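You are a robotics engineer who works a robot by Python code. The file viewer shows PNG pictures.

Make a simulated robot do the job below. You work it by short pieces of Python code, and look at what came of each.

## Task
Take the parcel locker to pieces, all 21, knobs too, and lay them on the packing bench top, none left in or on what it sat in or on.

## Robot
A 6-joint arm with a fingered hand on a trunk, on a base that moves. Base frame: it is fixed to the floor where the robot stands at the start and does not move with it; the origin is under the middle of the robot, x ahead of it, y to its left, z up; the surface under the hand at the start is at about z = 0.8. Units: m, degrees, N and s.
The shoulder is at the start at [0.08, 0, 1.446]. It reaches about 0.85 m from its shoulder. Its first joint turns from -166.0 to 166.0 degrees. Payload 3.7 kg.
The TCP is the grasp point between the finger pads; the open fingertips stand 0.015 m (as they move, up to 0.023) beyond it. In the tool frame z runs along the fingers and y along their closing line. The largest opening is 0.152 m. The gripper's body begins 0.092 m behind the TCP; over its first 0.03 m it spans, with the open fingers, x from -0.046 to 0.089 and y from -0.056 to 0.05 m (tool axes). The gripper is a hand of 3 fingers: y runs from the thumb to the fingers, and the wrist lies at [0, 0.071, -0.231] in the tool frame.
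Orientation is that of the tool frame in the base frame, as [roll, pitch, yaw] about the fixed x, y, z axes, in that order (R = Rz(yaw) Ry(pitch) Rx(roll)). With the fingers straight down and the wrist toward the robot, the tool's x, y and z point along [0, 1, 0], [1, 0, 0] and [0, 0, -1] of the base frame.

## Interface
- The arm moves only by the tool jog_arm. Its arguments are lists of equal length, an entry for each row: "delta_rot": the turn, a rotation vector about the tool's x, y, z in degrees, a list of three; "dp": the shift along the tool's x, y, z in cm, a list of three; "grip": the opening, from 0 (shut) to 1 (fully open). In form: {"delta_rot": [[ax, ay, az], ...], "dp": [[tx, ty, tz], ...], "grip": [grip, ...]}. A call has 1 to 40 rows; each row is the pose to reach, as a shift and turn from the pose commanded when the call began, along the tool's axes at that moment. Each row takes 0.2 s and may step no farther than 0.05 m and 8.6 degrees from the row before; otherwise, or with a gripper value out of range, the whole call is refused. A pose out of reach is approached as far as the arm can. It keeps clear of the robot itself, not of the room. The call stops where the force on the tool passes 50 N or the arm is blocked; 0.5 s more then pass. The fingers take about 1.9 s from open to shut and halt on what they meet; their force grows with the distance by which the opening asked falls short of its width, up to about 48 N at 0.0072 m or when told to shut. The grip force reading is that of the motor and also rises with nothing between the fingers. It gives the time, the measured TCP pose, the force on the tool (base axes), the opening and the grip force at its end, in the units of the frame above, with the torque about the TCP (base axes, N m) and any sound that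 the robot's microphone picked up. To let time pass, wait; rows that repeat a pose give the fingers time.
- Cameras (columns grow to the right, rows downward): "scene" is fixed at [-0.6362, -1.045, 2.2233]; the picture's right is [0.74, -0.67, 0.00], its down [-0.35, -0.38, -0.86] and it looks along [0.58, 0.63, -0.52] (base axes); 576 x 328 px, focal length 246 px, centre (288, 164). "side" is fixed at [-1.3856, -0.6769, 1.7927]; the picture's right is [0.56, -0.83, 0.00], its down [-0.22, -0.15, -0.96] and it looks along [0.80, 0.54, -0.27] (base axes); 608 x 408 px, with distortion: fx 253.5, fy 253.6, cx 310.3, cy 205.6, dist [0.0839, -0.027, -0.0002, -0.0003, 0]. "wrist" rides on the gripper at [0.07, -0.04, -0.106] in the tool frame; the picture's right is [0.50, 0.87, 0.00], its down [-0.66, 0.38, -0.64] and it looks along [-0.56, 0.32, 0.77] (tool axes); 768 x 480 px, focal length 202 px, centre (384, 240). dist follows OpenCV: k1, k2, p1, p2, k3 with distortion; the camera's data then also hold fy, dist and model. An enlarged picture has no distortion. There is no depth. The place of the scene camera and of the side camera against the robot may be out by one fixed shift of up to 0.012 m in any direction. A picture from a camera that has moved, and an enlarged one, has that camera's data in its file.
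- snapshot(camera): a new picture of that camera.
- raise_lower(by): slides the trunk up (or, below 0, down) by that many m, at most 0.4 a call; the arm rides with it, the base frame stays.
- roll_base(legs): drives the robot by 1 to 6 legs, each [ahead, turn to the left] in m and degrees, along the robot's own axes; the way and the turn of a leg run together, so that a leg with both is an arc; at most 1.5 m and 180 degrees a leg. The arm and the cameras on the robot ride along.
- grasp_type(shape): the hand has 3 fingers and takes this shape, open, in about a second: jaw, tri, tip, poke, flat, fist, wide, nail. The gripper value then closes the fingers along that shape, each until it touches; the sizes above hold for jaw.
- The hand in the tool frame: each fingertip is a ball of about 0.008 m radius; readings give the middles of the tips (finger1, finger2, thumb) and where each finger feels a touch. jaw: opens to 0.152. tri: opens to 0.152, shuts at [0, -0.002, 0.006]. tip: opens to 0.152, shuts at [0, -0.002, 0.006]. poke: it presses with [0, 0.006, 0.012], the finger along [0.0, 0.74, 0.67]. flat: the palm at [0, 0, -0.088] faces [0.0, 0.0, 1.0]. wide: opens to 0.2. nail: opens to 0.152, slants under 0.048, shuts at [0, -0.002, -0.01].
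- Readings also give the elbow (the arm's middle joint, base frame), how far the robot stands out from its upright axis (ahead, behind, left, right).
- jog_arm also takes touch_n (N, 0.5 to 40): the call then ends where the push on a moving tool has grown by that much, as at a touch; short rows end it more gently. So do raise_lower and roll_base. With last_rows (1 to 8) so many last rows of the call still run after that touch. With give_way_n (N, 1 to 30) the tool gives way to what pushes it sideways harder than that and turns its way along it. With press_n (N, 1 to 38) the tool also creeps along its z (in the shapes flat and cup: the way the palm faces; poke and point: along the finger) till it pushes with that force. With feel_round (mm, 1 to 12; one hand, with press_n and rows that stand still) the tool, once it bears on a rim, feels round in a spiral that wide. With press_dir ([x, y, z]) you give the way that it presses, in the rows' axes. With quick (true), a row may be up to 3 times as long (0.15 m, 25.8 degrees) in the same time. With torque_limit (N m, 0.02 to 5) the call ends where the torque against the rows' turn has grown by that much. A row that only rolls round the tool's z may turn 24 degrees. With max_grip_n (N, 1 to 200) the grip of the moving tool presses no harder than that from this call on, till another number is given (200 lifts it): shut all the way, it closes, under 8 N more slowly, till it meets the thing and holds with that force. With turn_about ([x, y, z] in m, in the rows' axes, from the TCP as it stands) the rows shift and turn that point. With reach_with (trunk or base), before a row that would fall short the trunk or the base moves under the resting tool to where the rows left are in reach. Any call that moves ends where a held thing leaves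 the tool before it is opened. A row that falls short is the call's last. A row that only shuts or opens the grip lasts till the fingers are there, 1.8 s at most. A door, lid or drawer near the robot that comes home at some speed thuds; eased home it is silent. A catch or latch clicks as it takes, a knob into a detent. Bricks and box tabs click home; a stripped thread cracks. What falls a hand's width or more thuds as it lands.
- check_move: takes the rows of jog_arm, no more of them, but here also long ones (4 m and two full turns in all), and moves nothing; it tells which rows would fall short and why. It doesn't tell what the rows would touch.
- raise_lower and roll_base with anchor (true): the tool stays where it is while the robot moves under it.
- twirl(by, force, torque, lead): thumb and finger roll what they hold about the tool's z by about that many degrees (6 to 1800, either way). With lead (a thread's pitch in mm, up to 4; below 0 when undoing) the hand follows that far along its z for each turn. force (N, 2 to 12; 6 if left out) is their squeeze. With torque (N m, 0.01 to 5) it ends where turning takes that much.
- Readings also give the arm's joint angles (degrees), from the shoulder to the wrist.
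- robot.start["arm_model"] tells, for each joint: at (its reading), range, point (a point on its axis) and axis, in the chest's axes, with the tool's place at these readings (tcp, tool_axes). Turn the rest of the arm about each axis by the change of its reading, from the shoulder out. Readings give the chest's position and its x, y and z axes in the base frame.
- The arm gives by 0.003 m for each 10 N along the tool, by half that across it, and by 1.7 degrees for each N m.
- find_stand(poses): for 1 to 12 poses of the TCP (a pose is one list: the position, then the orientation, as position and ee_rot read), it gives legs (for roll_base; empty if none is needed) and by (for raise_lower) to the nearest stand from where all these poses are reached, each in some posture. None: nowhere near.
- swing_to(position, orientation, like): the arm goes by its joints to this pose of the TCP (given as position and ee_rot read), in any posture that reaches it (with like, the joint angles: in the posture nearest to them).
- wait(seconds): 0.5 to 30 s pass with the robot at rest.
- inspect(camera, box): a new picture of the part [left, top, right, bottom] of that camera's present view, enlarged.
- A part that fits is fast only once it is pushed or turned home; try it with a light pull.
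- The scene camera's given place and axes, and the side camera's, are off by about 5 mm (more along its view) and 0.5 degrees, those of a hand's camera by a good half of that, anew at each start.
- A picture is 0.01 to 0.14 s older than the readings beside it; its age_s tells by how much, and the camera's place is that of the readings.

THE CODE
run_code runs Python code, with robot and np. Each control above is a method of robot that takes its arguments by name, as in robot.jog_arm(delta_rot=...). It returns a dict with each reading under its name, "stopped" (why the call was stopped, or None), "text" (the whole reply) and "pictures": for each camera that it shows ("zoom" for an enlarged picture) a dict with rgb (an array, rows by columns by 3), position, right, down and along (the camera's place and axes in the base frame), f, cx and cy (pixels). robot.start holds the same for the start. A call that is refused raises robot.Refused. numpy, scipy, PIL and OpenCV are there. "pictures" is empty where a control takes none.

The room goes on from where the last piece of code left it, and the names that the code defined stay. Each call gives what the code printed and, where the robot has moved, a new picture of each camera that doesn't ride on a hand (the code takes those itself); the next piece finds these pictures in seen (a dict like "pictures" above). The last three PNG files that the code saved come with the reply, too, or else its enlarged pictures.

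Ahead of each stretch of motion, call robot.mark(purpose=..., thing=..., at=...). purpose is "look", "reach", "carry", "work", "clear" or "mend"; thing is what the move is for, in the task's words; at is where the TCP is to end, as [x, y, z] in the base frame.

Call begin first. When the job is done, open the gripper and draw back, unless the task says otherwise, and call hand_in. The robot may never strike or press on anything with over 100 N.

Request:
begin()

```text
The code runs in /workdir/runs/start0.
time: 0.0
position: [0.5372, -0.0146, 0.9228]
ee_rot: [-180.0, 0.0, 90.0]
force: [0.6, -0.6, -0.2]
moment: [0.01, 0.03, 0.01]
width: 0.1518
finger_force: 0.1
shape: jaw
fingertips: [[0.0722, 0.0421, 0.006], [-0.0729, 0.0419, 0.0057], [-0.0003, -0.0848, 0.0058]]
joint angles: [1.6, 50.2, 0.0, 24.9, -1.2, -115.2, -1.7]
elbow: [0.3669, -0.0076, 1.2518]
trunk travel left (down, up): [-0.806, 0.034]
robot x, y, heading: [-0.0049, 0.0039, -0.1]
stands out: [0.66, 0.268, 0.304, 0.304]
chest position: [-0.0006, 0.0007, 1.4456]
chest axes: [[1.0, 0.0, 0.0], [0.0, 1.0, 0.0], [0.0, 0.0, 1.0]]
at 0 s; pictures: scene, side
```

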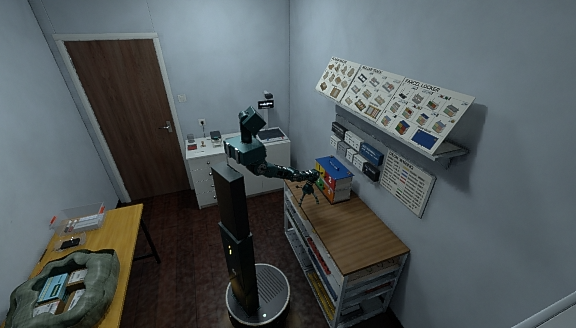

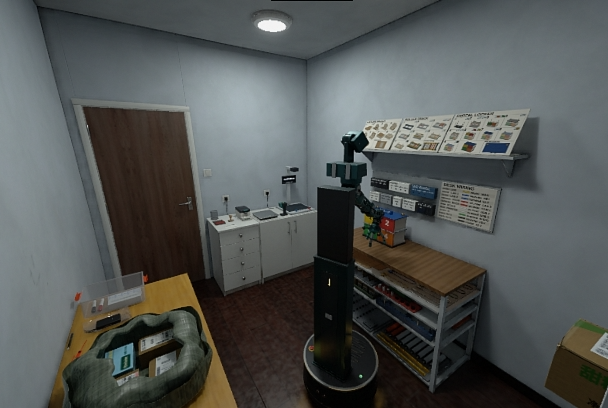

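```python
from PIL import Image
import numpy as np, json
def save(p,name,scale=1):
    im=Image.fromarray(np.asarray(p['rgb']).astype(np.uint8))
    if scale!=1: im=im.resize((int(im.width*scale),int(im.height*scale)),Image.LANCZOS)
    im.save(name); return im.size
print(robot.start.keys())
print(robot.start['arm_model'])
r=robot.inspect(camera='scene',box=[385,75,485,160]); print(r['text']); print(save(r['pictures']['zoom'],'a.png'))
r=robot.inspect(camera='scene',box=[285,140,385,215]); print(save(r['pictures']['zoom'],'b.png'))
r=robot.snapshot(camera='wrist'); print(r['pictures'].keys()); print(save(r['pictures']['wrist'],'c.png'))
print({k:v for k,v in r['pictures']['wrist'].items() if k!='rgb'})
```

```text
dict_keys(['stopped', 'text', 'time', 'position', 'ee_rot', 'force', 'moment', 'width', 'finger_force', 'shape', 'fingertips', 'joint angles', 'elbow', 'trunk travel left (down, up)', 'robot x, y, heading', 'stands out', 'chest position', 'chest axes', 'pictures', 'arm_model'])
{'at': [1.63, 50.24, 0.0, 24.95, -1.16, -115.17, -1.74], 'range': [[-164.0, 164.0], [-66.0, 124.0], [0.0, 0.0], [2.0, 147.0], [-164.0, 164.0], [-115.0, 55.0], [-172.0, 172.0]], 'point': [[0.0799, 0.0, 0.0983], [0.0799, 0.0, 0.0001], [0.1586, -0.0022, -0.0654], [0.3646, -0.0081, -0.1913], [0.4366, -0.0102, -0.2466], [0.6085, -0.0151, -0.2921], [0.5636, -0.0151, -0.3457]], 'axis': [[0.0, 0.0, -1.0], [-0.0285, -0.9996, 0.0], [0.0, 0.0, 0.0], [-0.0285, -0.9996, 0.0], [0.9664, -0.0276, -0.2557], [-0.0233, -0.9995, 0.0196], [-0.6427, 0.0, -0.7661]], 'slides': [False, False, False, False, False, False, False], 'tcp': [0.5379, -0.0151, -0.5227], 'tool_axes': [[0.0, 1.0, 0.0], [1.0, 0.0, 0.0001], [0.0001, 0.0, -1.0]]}
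3.86 times; it has an f, cx and cy of its own
(576, 328)
(576, 328)
dict_keys(['wrist'])
(768, 480)
{'position': array([0.4977, 0.0545, 1.0287]), 'right': array([8.662e-01, 4.996e-01, 6.000e-04]), 'down': array([ 0.3825, -0.6641,  0.6424]), 'along': array([ 0.3213, -0.5562, -0.7664]), 'f': 202.1, 'cx': 384.0, 'cy': 240.0, 'age_s': 0.022}
at 0 s; pictures: a.png, b.png, c.png
```

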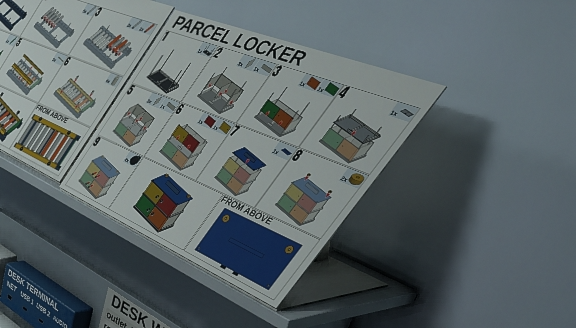

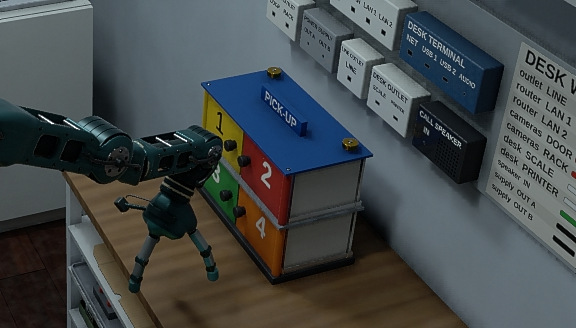

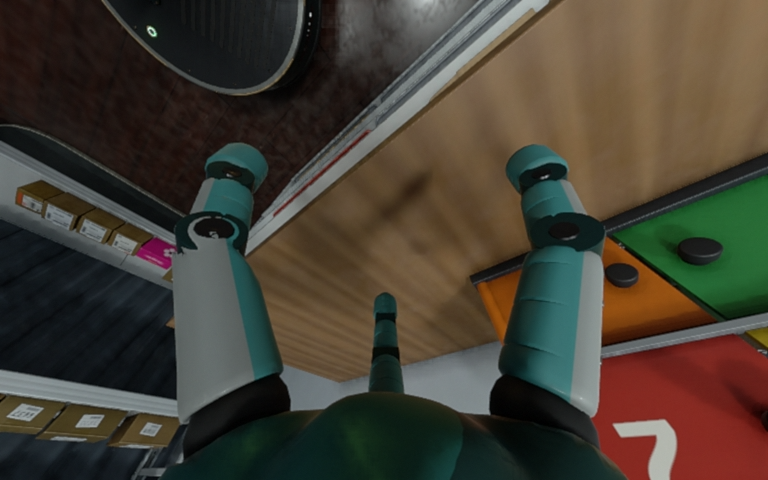

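```python
def zoom(cam,box,name,scale=1):
    r=robot.inspect(camera=cam,box=box); p=r['pictures']['zoom']; save(p,name,scale); return p
p=zoom('scene',[392,78,440,112],'a.png',2)
p=zoom('scene',[425,84,473,118],'b.png',2)
p=zoom('scene',[390,104,450,148],'c.png',2)
print({k:v for k,v in p.items() if k!='rgb'})
```

```text
{'position': array([-0.6362, -1.045 ,  2.2233]), 'right': array([ 0.7394, -0.6733,  0.    ]), 'down': array([-0.3483, -0.3825, -0.8558]), 'along': array([ 0.5762,  0.6328, -0.5173]), 'f': 1831.1, 'cx': -696.0, 'cy': 447.3, 'age_s': 0.026}
at 0 s; pictures: a.png, b.png, c.png
```

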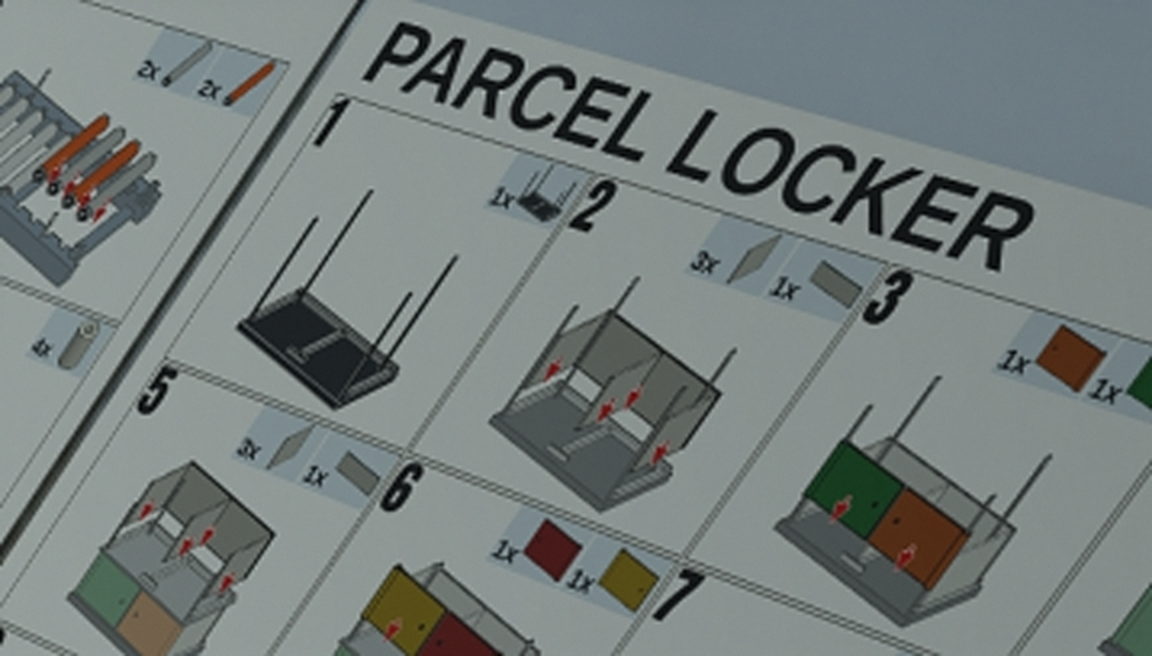

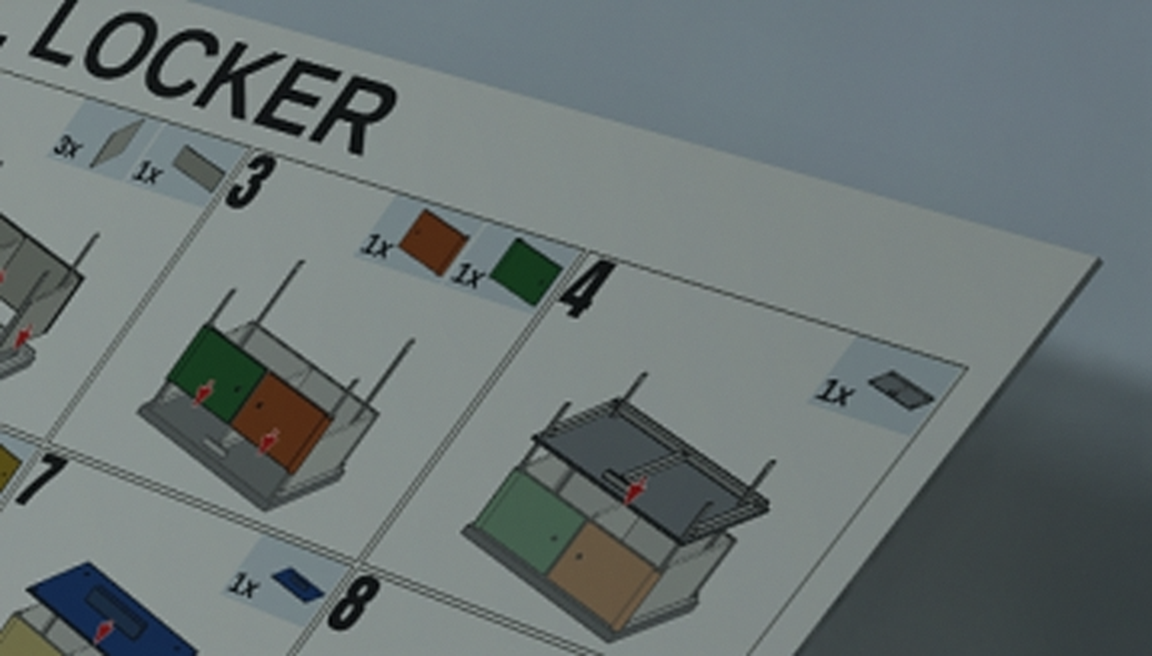

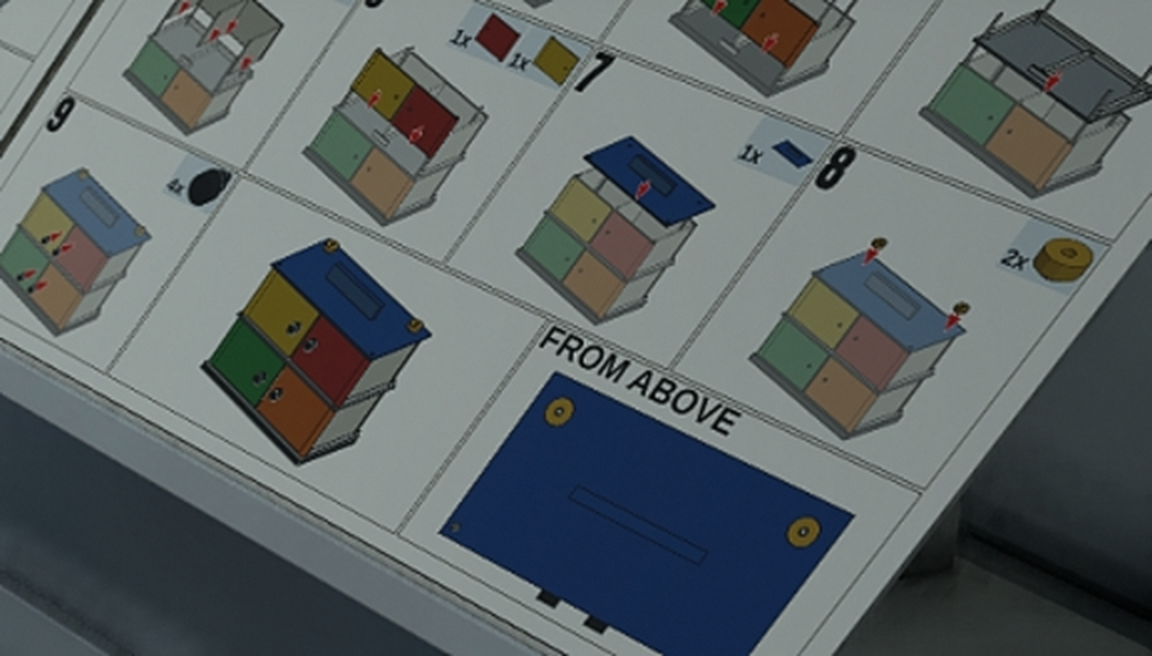

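```python
p=zoom('side',[440,105,535,160],'a.png',2)
p=zoom('side',[355,200,425,255],'b.png',2)
p=zoom('scene',[305,150,365,208],'c.png',2)
print({k:v for k,v in p.items() if k!='rgb'})
```

```text
{'position': array([-0.6362, -1.045 ,  2.2233]), 'right': array([ 0.7394, -0.6733,  0.    ]), 'down': array([-0.3483, -0.3825, -0.8558]), 'along': array([ 0.5762,  0.6328, -0.5173]), 'f': 1389.1, 'cx': 22.2, 'cy': 79.2, 'age_s': 0.026}
at 0 s; pictures: a.png, b.png, c.png
```

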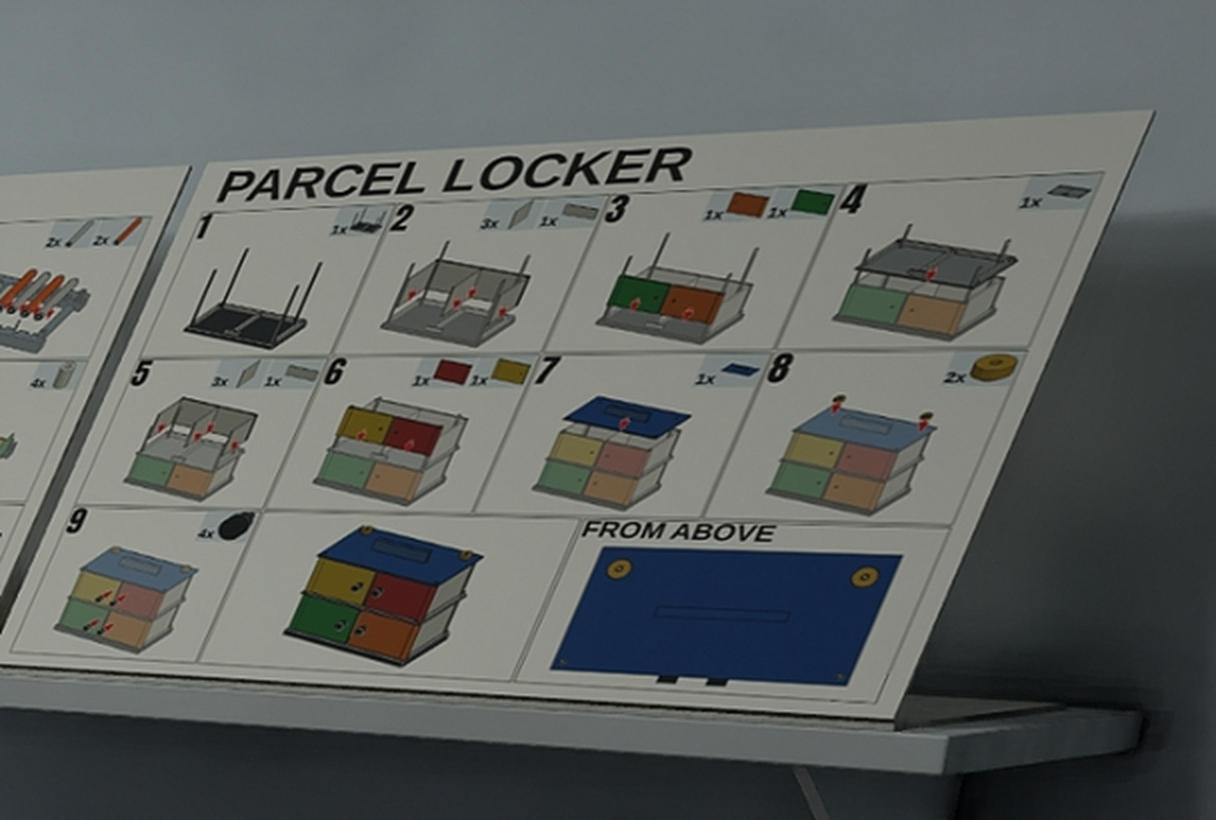

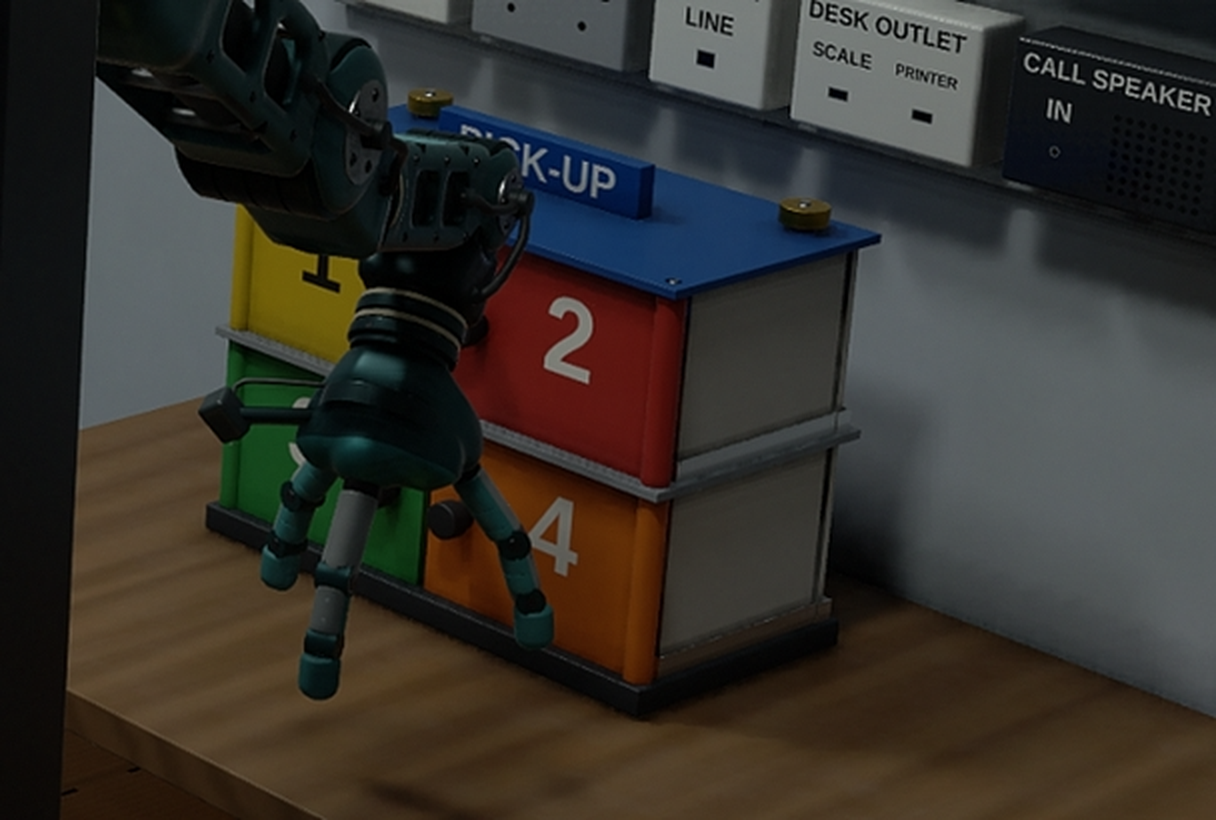

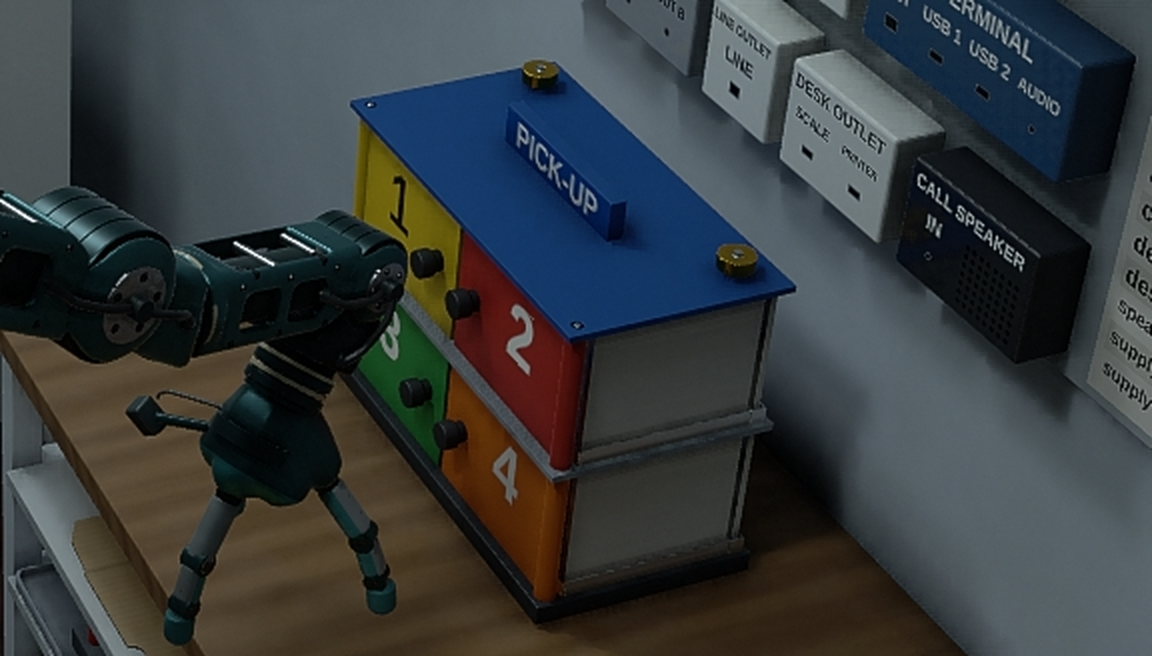

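```python
p=zoom('side',[438,136,468,158],'a.png',2)
p=zoom('scene',[378,108,408,132],'b.png',2)
p=zoom('side',[495,128,527,150],'c.png',2)
print({k:v for k,v in p.items() if k!='rgb'})
```

```text
{'position': array([-1.3856, -0.6769,  1.7927]), 'right': array([ 0.558 , -0.8299,  0.    ]), 'down': array([-0.2232, -0.1501, -0.9631]), 'along': array([ 0.7993,  0.5374, -0.269 ]), 'f': 4214.3, 'cx': -2896.7, 'cy': 1266.5, 'age_s': 0.042}
at 0 s; pictures: a.png, b.png, c.png
```

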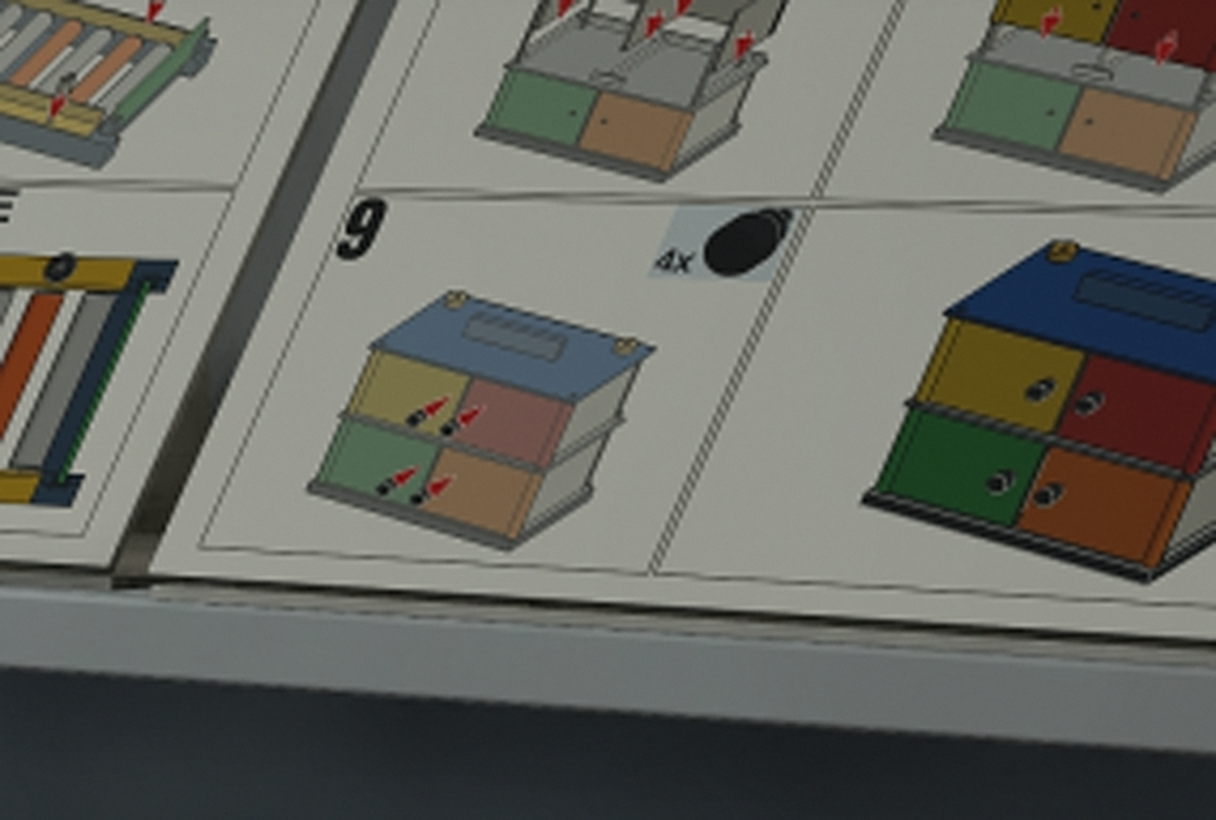

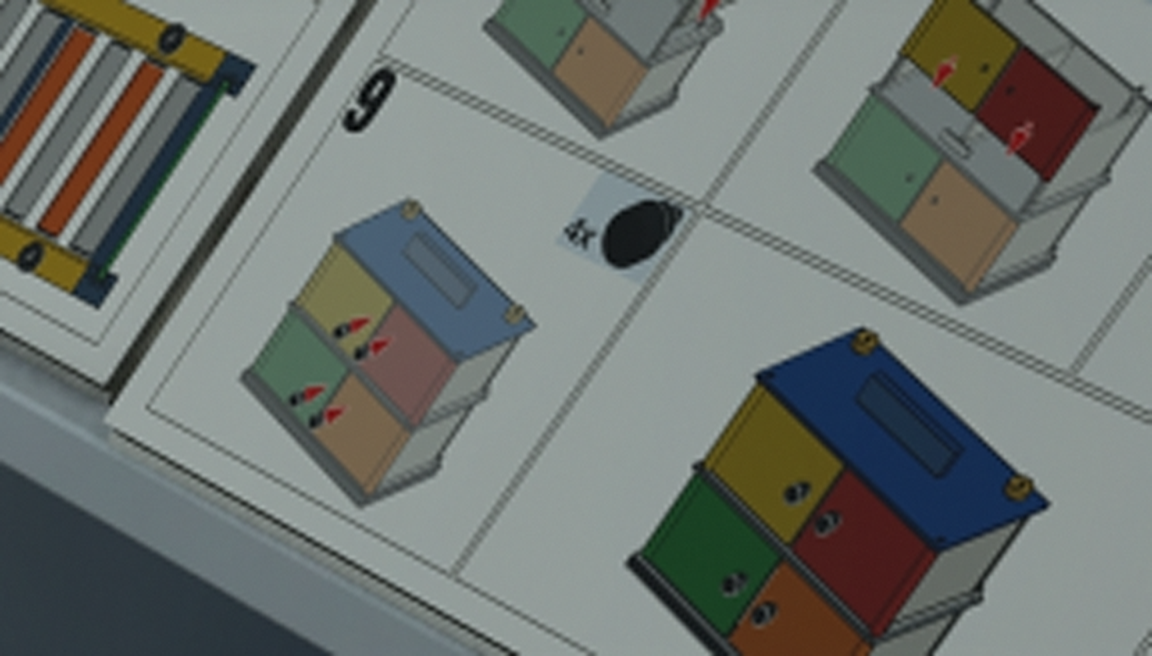

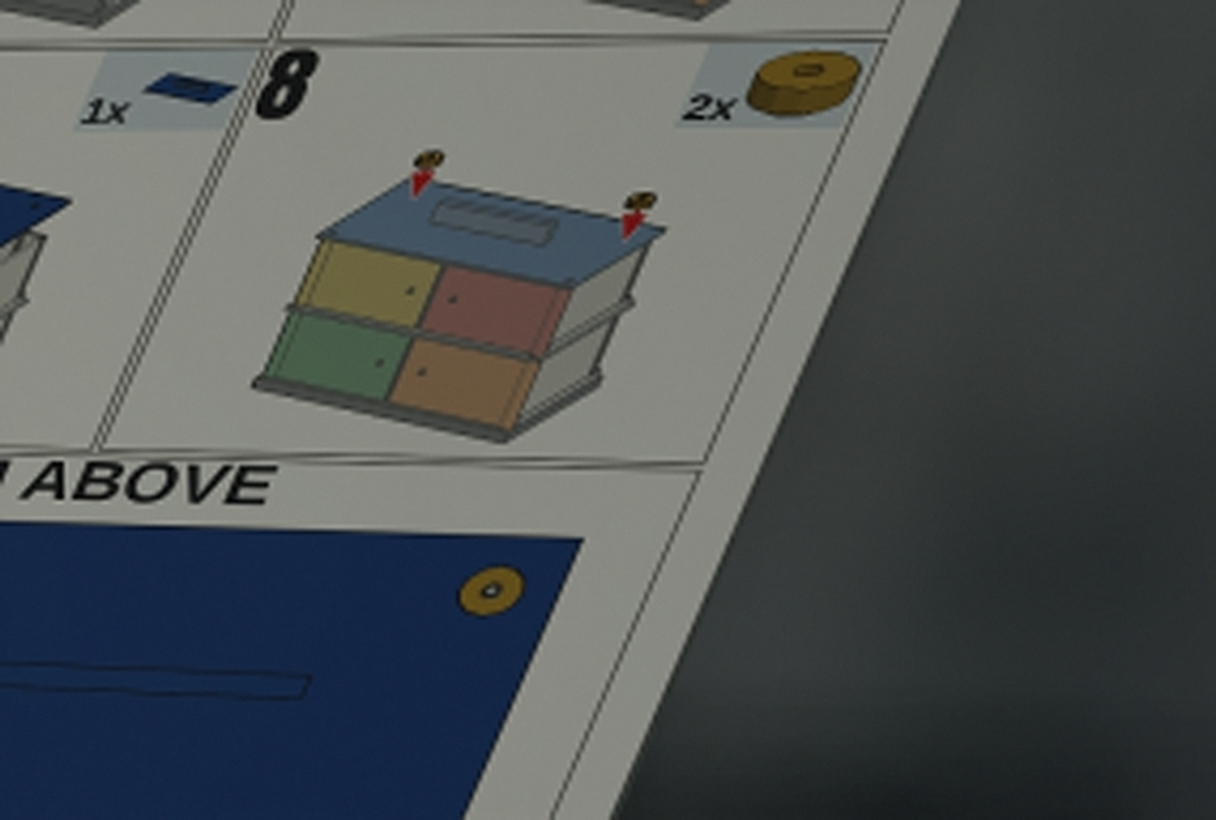

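```python
import cv2
from scipy.spatial.transform import Rotation as Rot
from PIL import ImageDraw
def ray(p,u,v):
    d=np.array(p['along'])+np.array(p['right'])*(u-p['cx'])/p['f']+np.array(p['down'])*(v-p['cy'])/p['f']
    return np.array(p['position']),d/np.linalg.norm(d)
def tri(obs):
    A=np.zeros((3,3));b=np.zeros(3)
    for p,u,v in obs:
        o,d=ray(p,u,v);M=np.eye(3)-np.outer(d,d);A+=M;b+=M@o
    X=np.linalg.solve(A,b)
    res=[np.linalg.norm(np.cross(X-ray(p,u,v)[0],ray(p,u,v)[1])) for p,u,v in obs]
    return X,np.round(res,4)
def proj(p,X):
    d=np.asarray(X,float)-p['position'];z=d@p['along']
    return np.stack([p['cx']+p['f']*(d@p['right'])/z,p['cy']+p['f']*(d@p['down'])/z],-1)
def onplane(p,u,v,axis,val):
    o,d=ray(p,u,v);return o+d*(val-o[axis])/d[axis]
def bright(rgb,g=0.6):
    return (255*(np.asarray(rgb)/255.)**g).astype(np.uint8)
def show(p,name,scale=2,g=0.7,lines=None,pts=None,crop=None):
    im=Image.fromarray(bright(p['rgb'],g)); im=im.resize((int(im.width*scale),int(im.height*scale)),Image.LANCZOS)
    dr=ImageDraw.Draw(im)
    for a,b in (lines or []):
        if (np.array(a)-p['position'])@p['along']<0.005 or (np.array(b)-p['position'])@p['along']<0.005: continue
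        A=proj(p,a)*scale;B=proj(p,b)*scale;dr.line([tuple(A),tuple(B)],fill=(255,0,255),width=1)
    for a in (pts if pts is not None else []):
        A=proj(p,a)*scale;dr.ellipse([A[0]-2,A[1]-2,A[0]+2,A[1]+2],outline=(255,0,255))
    if crop: im=im.crop([int(c*scale) for c in crop])
    im.save(name)
def Z(cam,box):
    return robot.inspect(camera=cam,box=box)['pictures']['zoom']
S1=Z('scene',[290,152,382,205]); show(S1,'a.png')
D1=Z('side',[345,200,425,254]); show(D1,'b.png')
W1=Z('wrist',[440,140,768,480]); show(W1,'c.png',1.5)
for p in (S1,D1,W1): print(p['rgb'].shape,{k:v for k,v in p.items() if k!='rgb'})
```

```text
(328, 576, 3) {'position': array([-0.6362, -1.045 ,  2.2233]), 'right': array([ 0.7394, -0.6733,  0.    ]), 'down': array([-0.3483, -0.3825, -0.8558]), 'along': array([ 0.5762,  0.6328, -0.5173]), 'f': 1520.1, 'cx': -9.1, 'cy': 74.3, 'age_s': 0.026}
(410, 608, 3) {'position': array([-1.3856, -0.6769,  1.7927]), 'right': array([ 0.558 , -0.8299,  0.    ]), 'down': array([-0.2232, -0.1501, -0.9631]), 'along': array([ 0.7993,  0.5374, -0.269 ]), 'f': 1929.3, 'cx': -257.5, 'cy': 42.7, 'age_s': 0.042}
(480, 768, 3) {'position': array([0.4977, 0.0545, 1.0287]), 'right': array([8.662e-01, 4.996e-01, 6.000e-04]), 'down': array([ 0.3825, -0.6641,  0.6424]), 'along': array([ 0.3213, -0.5562, -0.7664]), 'f': 285.3, 'cx': 225.9, 'cy': 141.2, 'age_s': 0.022}
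at 0 s; pictures: a.png, b.png, c.png
```

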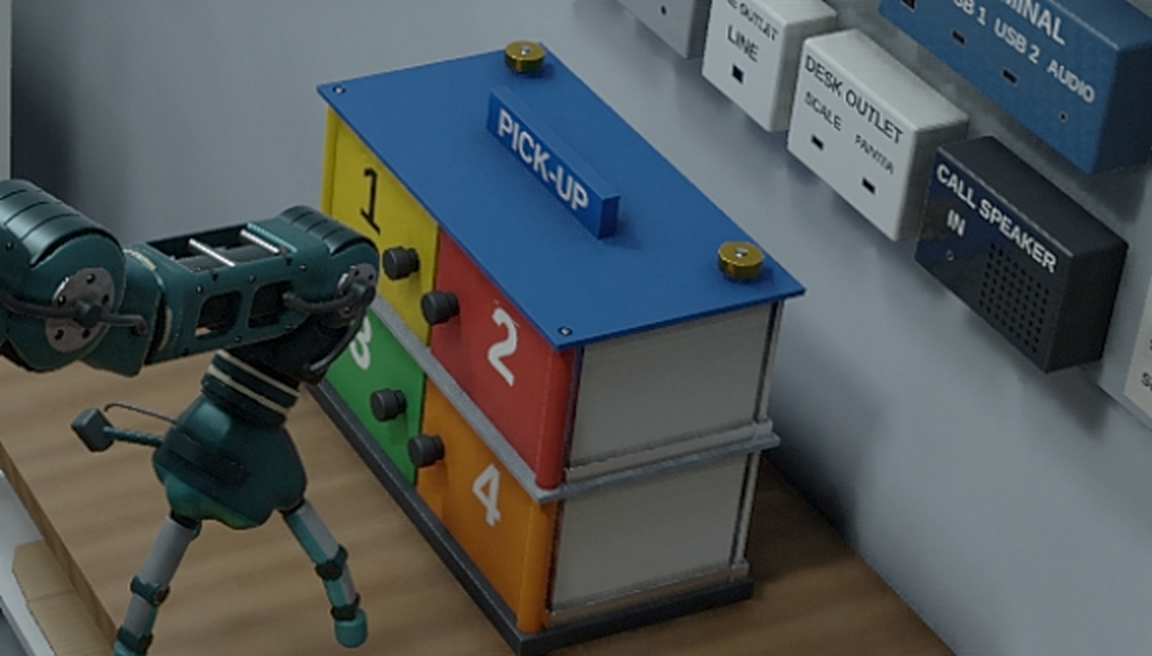

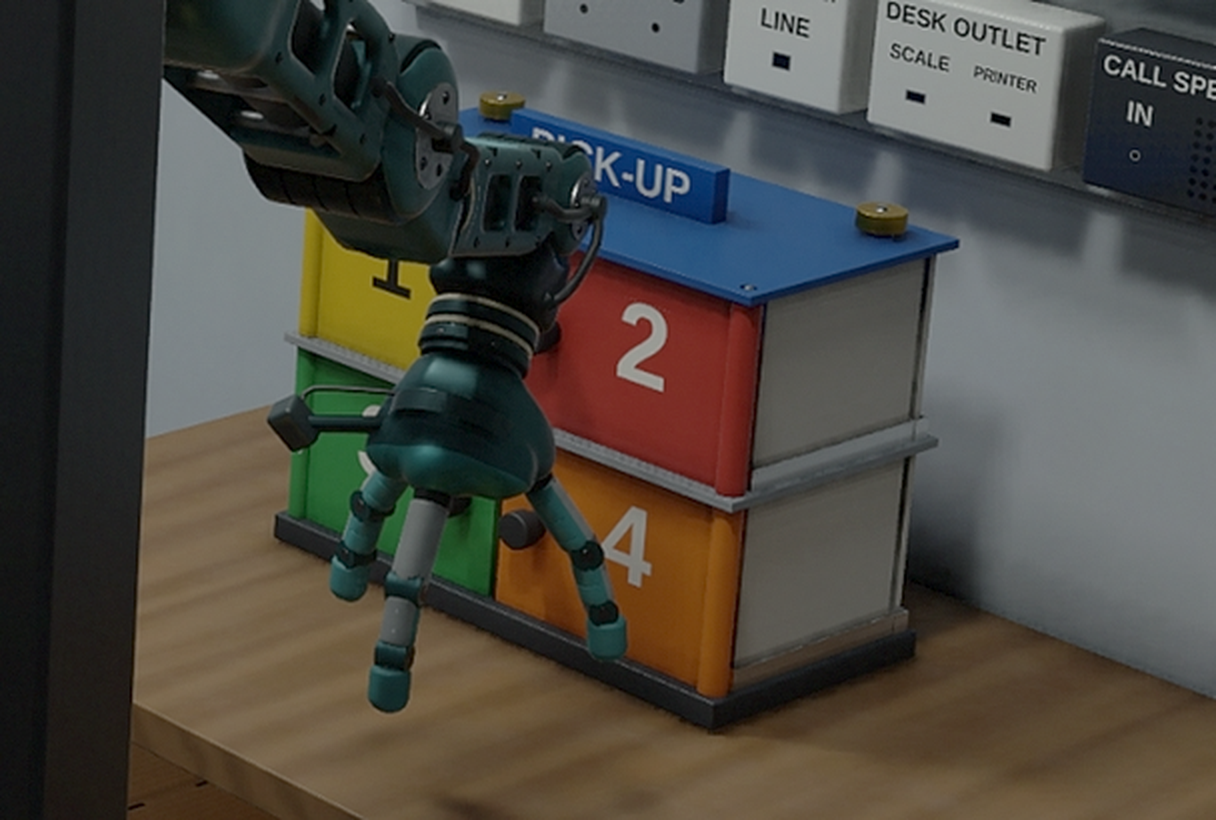

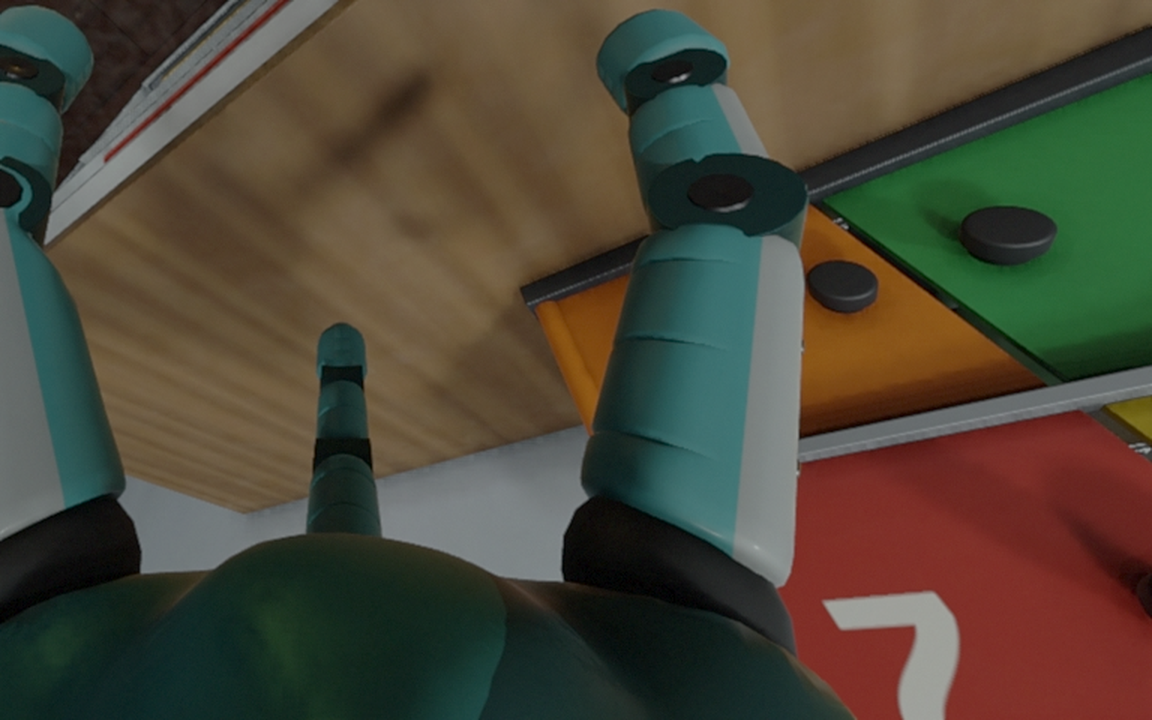

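```python
def T(name,*obs):
    X,res=tri([(p,u/s,v/s) for p,s,u,v in obs]); print(name,np.round(X,4),res); return X
T('roof FR',(S1,2,556,345),(D1,2,752,298))
T('roof BR',(S1,2,805,289),(D1,2,959,240))
T('nutR top',(S1,2,741,251),(D1,2,882,208))
T('nutL top',(S1,2,524,48),(D1,2,502,97))
T('pin FR',(S1,2,565,330),(D1,2,748,288))
T('base FR top',(S1,2,523,638),(D1,2,713,704),(W1,1.5,529,306))
T('base FR bot',(S1,2,523,655),(D1,2,713,730),(W1,1.5,520,288))
T('base BR bot',(S1,2,752,597),(D1,2,915,655))
T('knob4',(S1,2,419,452),(D1,2,514,531),(W1,1.5,843,283))
T('knob3',(S1,2,381,407),(W1,1.5,1008,229))
T('sign top R front',(S1,2,603,198),(D1,2,715,172))
T('sign bot R front',(S1,2,600,237),(D1,2,713,223))
T('shelf FR',(S1,2,540,497),(D1,2,733,506))
T('shelf BR',(S1,2,779,437),(D1,2,937,440))
T('finger2',(S1,2,351,628),(D1,2,607,640),(W1,1.5,342,338))
T('speaker',(S1,2,1043,370),(D1,2,1215,213))
T('desk outlet scale',(S1,2,818,143),(D1,2,916,97))
T('desk outlet printer',(S1,2,869,185),(D1,2,1000,120))
S2=Z('scene',[275,165,425,290]); show(S2,'a.png')
D2=Z('side',[345,195,505,305]); show(D2,'b.png')
```

```text
roof FR [ 0.715  -0.1145  1.1014] [0.009 0.009]
roof BR [ 0.8868 -0.1847  1.102 ] [0.0089 0.0089]
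nutR top [ 0.8703 -0.1433  1.1189] [0.0091 0.0091]
nutL top [0.9764 0.1251 1.1206] [0.01 0.01]
pin FR [ 0.7338 -0.1069  1.1005] [0.0089 0.0089]
base FR top [ 0.7455 -0.0995  0.8343] [0.0103 0.0127 0.0036]
base FR bot [ 0.746  -0.1005  0.8177] [0.0106 0.013  0.0042]
base BR bot [ 0.8894 -0.1834  0.8379] [0.0102 0.0102]
knob4 [0.782  0.0363 0.8997] [0.0093 0.0107 0.0046]
knob3 [0.797  0.0927 0.9032] [0.006 0.006]
sign top R front [ 0.8341 -0.0551  1.1351] [0.0088 0.0088]
sign bot R front [ 0.8354 -0.056   1.1035] [0.0091 0.0091]
shelf FR [ 0.7205 -0.1127  0.9746] [0.0096 0.0096]
shelf BR [ 0.8914 -0.1823  0.976 ] [0.0103 0.0103]
finger2 [ 0.5771 -0.0833  0.9294] [0.0107 0.0134 0.0055]
speaker [ 0.904  -0.3327  1.1258] [0.01 0.01]
desk outlet scale [ 0.9553 -0.1369  1.1655] [0.0087 0.0087]
desk outlet printer [ 0.9362 -0.1899  1.1644] [0.009 0.009]
at 0 s; pictures: a.png, b.png
```

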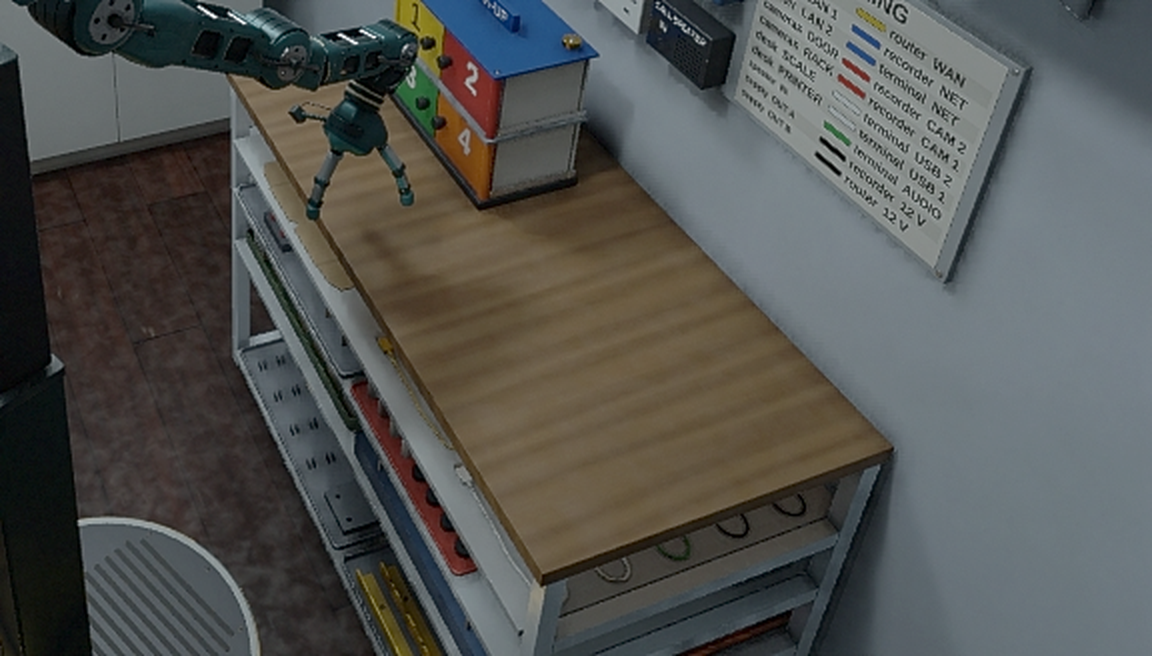

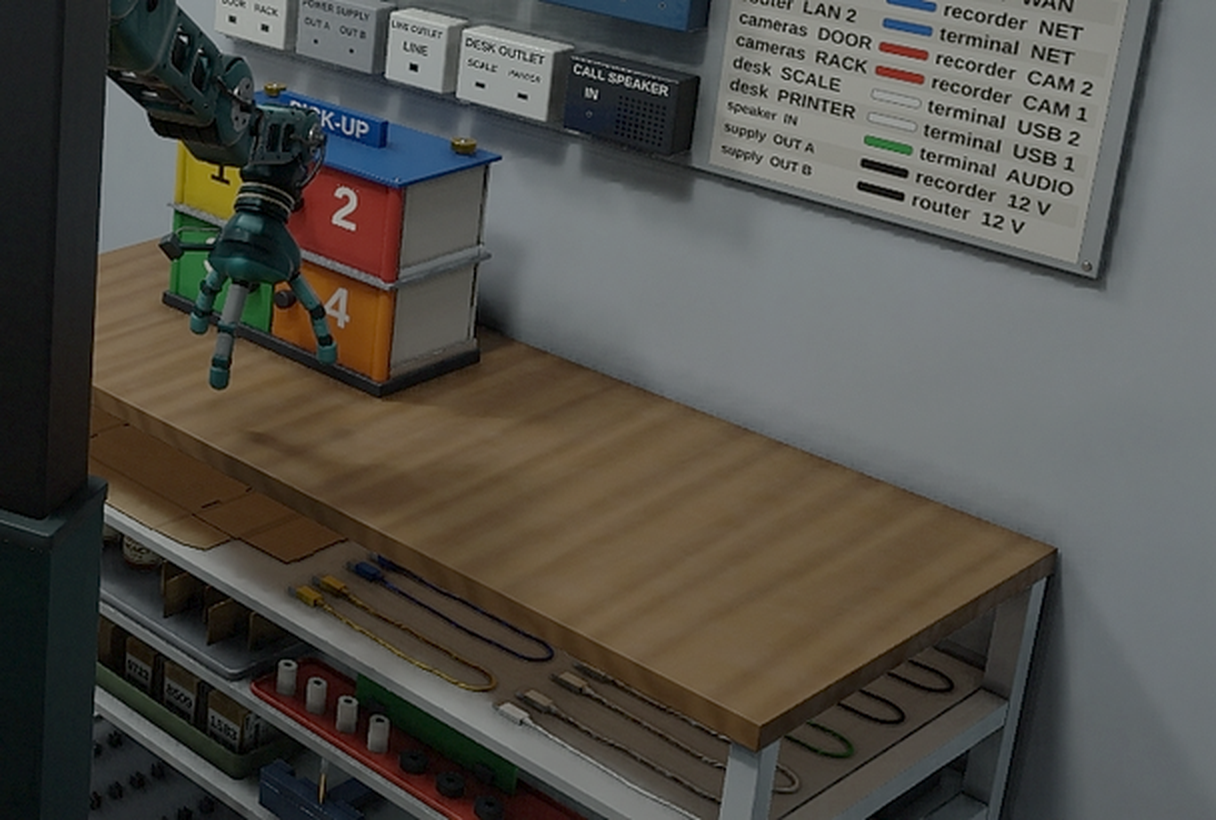

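```python
T('bench FR',(S2,2,541,573),(D2,2,759,725))
T('bench BR',(S2,2,893,449),(D2,2,1057,549))
T('poster BR',(S2,2,942,282),(D2,2,1098,279))
for nm,u,v in [('bench FL',229,76),('FR',541,573),('BR',893,449)]:
    print(nm,onplane(S2,u/2,v/2,2,0.81))
S3=Z('scene',[270,105,390,215]); show(S3,'a.png')
D3=Z('side',[340,160,450,260]); show(D3,'b.png')
S4=Z('scene',[285,175,335,212]); show(S4,'c.png')
print(robot.start['text'])
```

```text
bench FR [ 0.2684 -0.5746  0.8267] [0.009 0.009]
bench BR [ 0.7548 -0.7783  0.8313] [0.0099 0.0099]
poster BR [ 0.7487 -0.7663  1.1208] [0.0117 0.0117]
bench FL [0.70450145 0.48898353 0.81      ]
FR [ 0.28366334 -0.55956334  0.81      ]
BR [ 0.7824699  -0.76459087  0.81      ]
time: 0.0
position: [0.5372, -0.0146, 0.9228]
ee_rot: [-180.0, 0.0, 90.0]
force: [0.6, -0.6, -0.2]
moment: [0.01, 0.03, 0.01]
width: 0.1518
finger_force: 0.1
shape: jaw
fingertips: [[0.0722, 0.0421, 0.006], [-0.0729, 0.0419, 0.0057], [-0.0003, -0.0848, 0.0058]]
joint angles: [1.6, 50.2, 0.0, 24.9, -1.2, -115.2, -1.7]
elbow: [0.3669, -0.0076, 1.2518]
trunk travel left (down, up): [-0.806, 0.034]
robot x, y, heading: [-0.0049, 0.0039, -0.1]
stands out: [0.66, 0.268, 0.304, 0.304]
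chest position: [-0.0006, 0.0007, 1.4456]
chest axes: [[1.0, 0.0, 0.0], [0.0, 1.0, 0.0], [0.0, 0.0, 1.0]]
at 0 s; pictures: a.png, b.png, c.png
```

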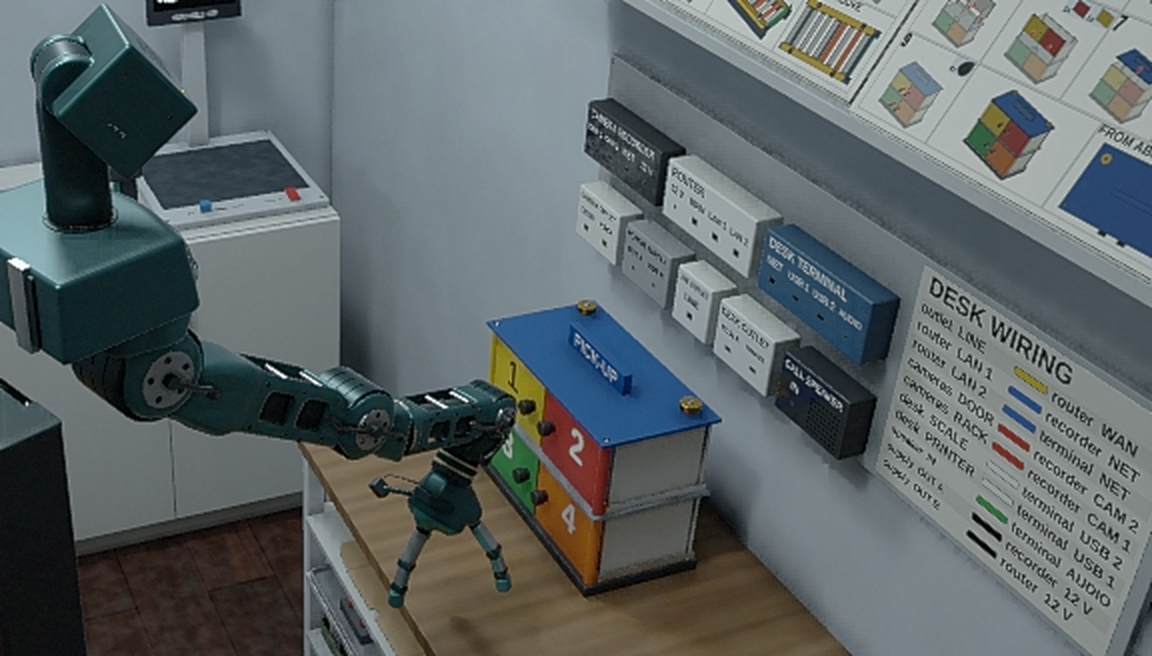

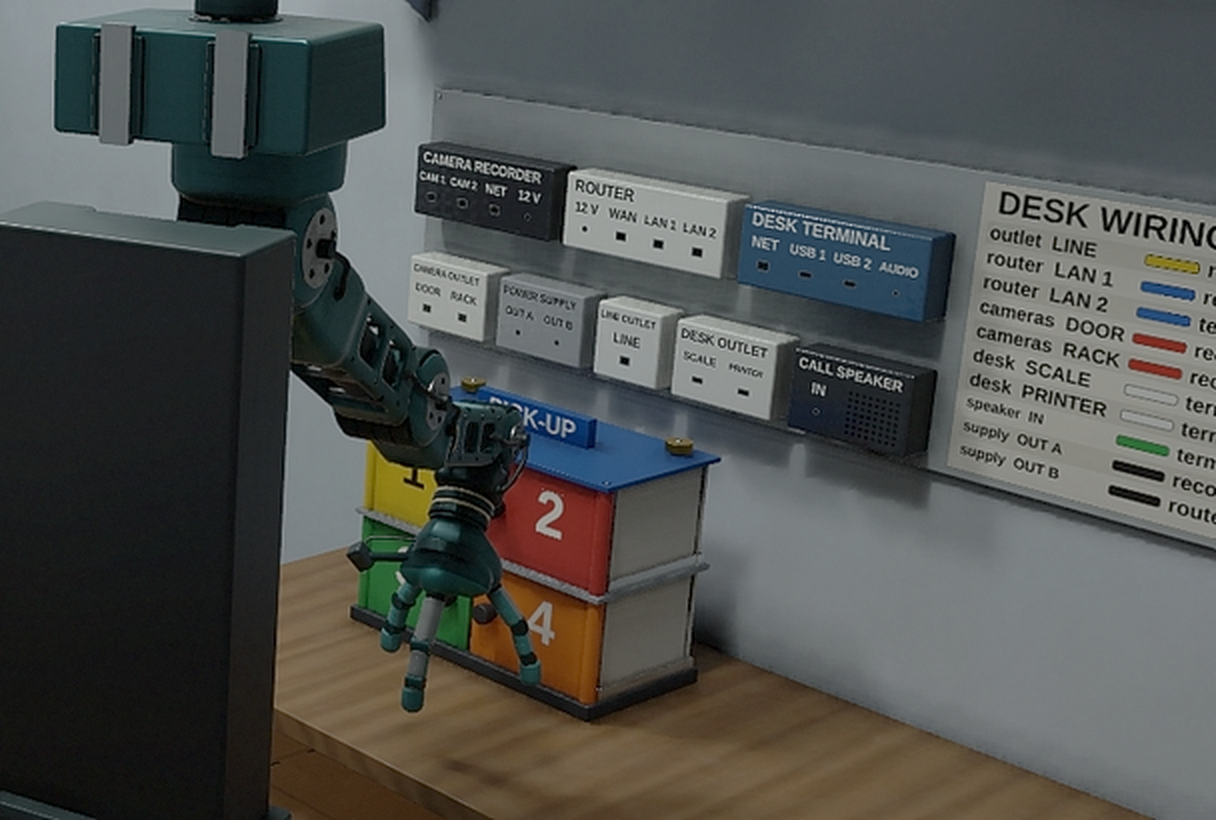

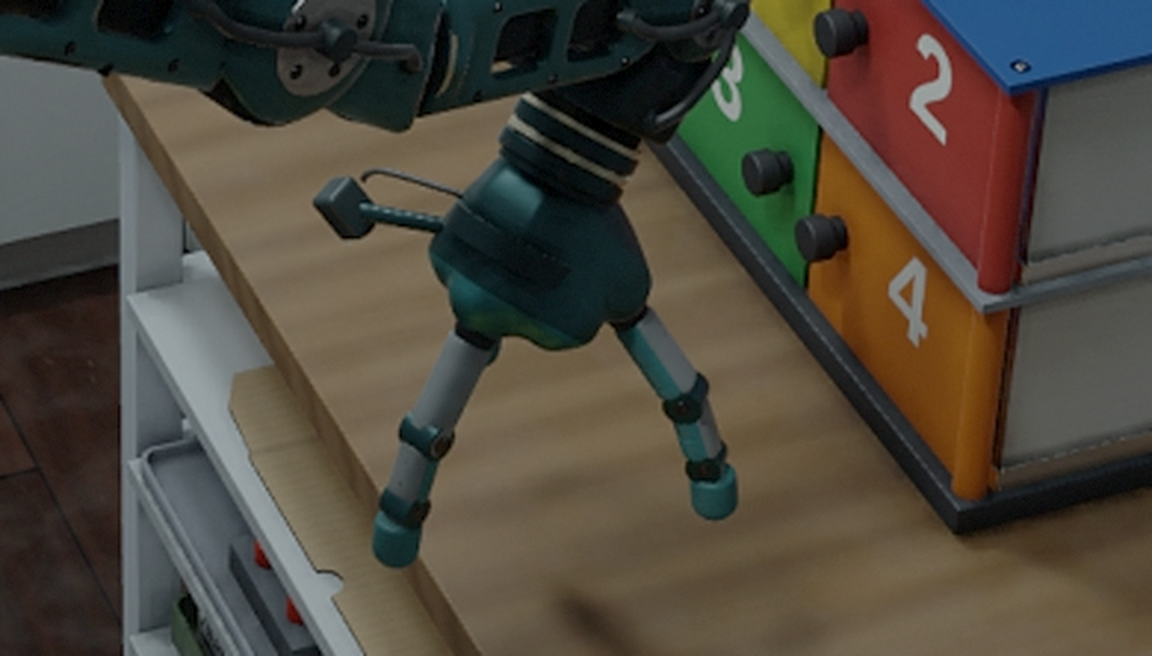

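```python
AM=robot.start['arm_model']
Q0=np.array(AM['at']);PT=np.array(AM['point']);AX=np.array(AM['axis']);RG=np.array(AM['range'])
JI=[0,1,3,4,5,6]
TA=np.array(AM['tool_axes']).T; TC=np.array(AM['tcp'])
def fk(q,full=False):
    R=np.eye(3);t=np.zeros(3);pts=[]
    for j in JI:
        pts.append(R@PT[j]+t)
        Rj=Rot.from_rotvec(AX[j]/np.linalg.norm(AX[j])*np.radians(q[j]-Q0[j])).as_matrix()
        t=R@(PT[j]-Rj@PT[j])+t;R=R@Rj
    if full: return R@TC+t,R@TA,pts
    return R@TC+t,R@TA
print(fk(Q0))
for e in (2,10,25,60,100,147):
    q=Q0.copy();q[3]=e;p,R,pts=fk(q,True);print(e,np.linalg.norm(pts[4]-pts[1]))
D4=Z('side',[358,222,392,246]); show(D4,'a.png')
S5=Z('scene',[215,255,305,328]); show(S5,'b.png')
D5=Z('side',[290,325,420,408]); show(D5,'c.png')
```

```text
(array([ 0.5379, -0.0151, -0.5227]), array([[ 0.e+00,  1.e+00,  1.e-04],
       [ 1.e+00,  0.e+00,  0.e+00],
       [ 0.e+00,  1.e-04, -1.e+00]]))
2 0.6041541542346718
10 0.6068766391967704
25 0.6041484419284443
60 0.5587109403352556
100 0.44552704640891794
147 0.25043559899518086
at 0 s; pictures: a.png, b.png, c.png
```

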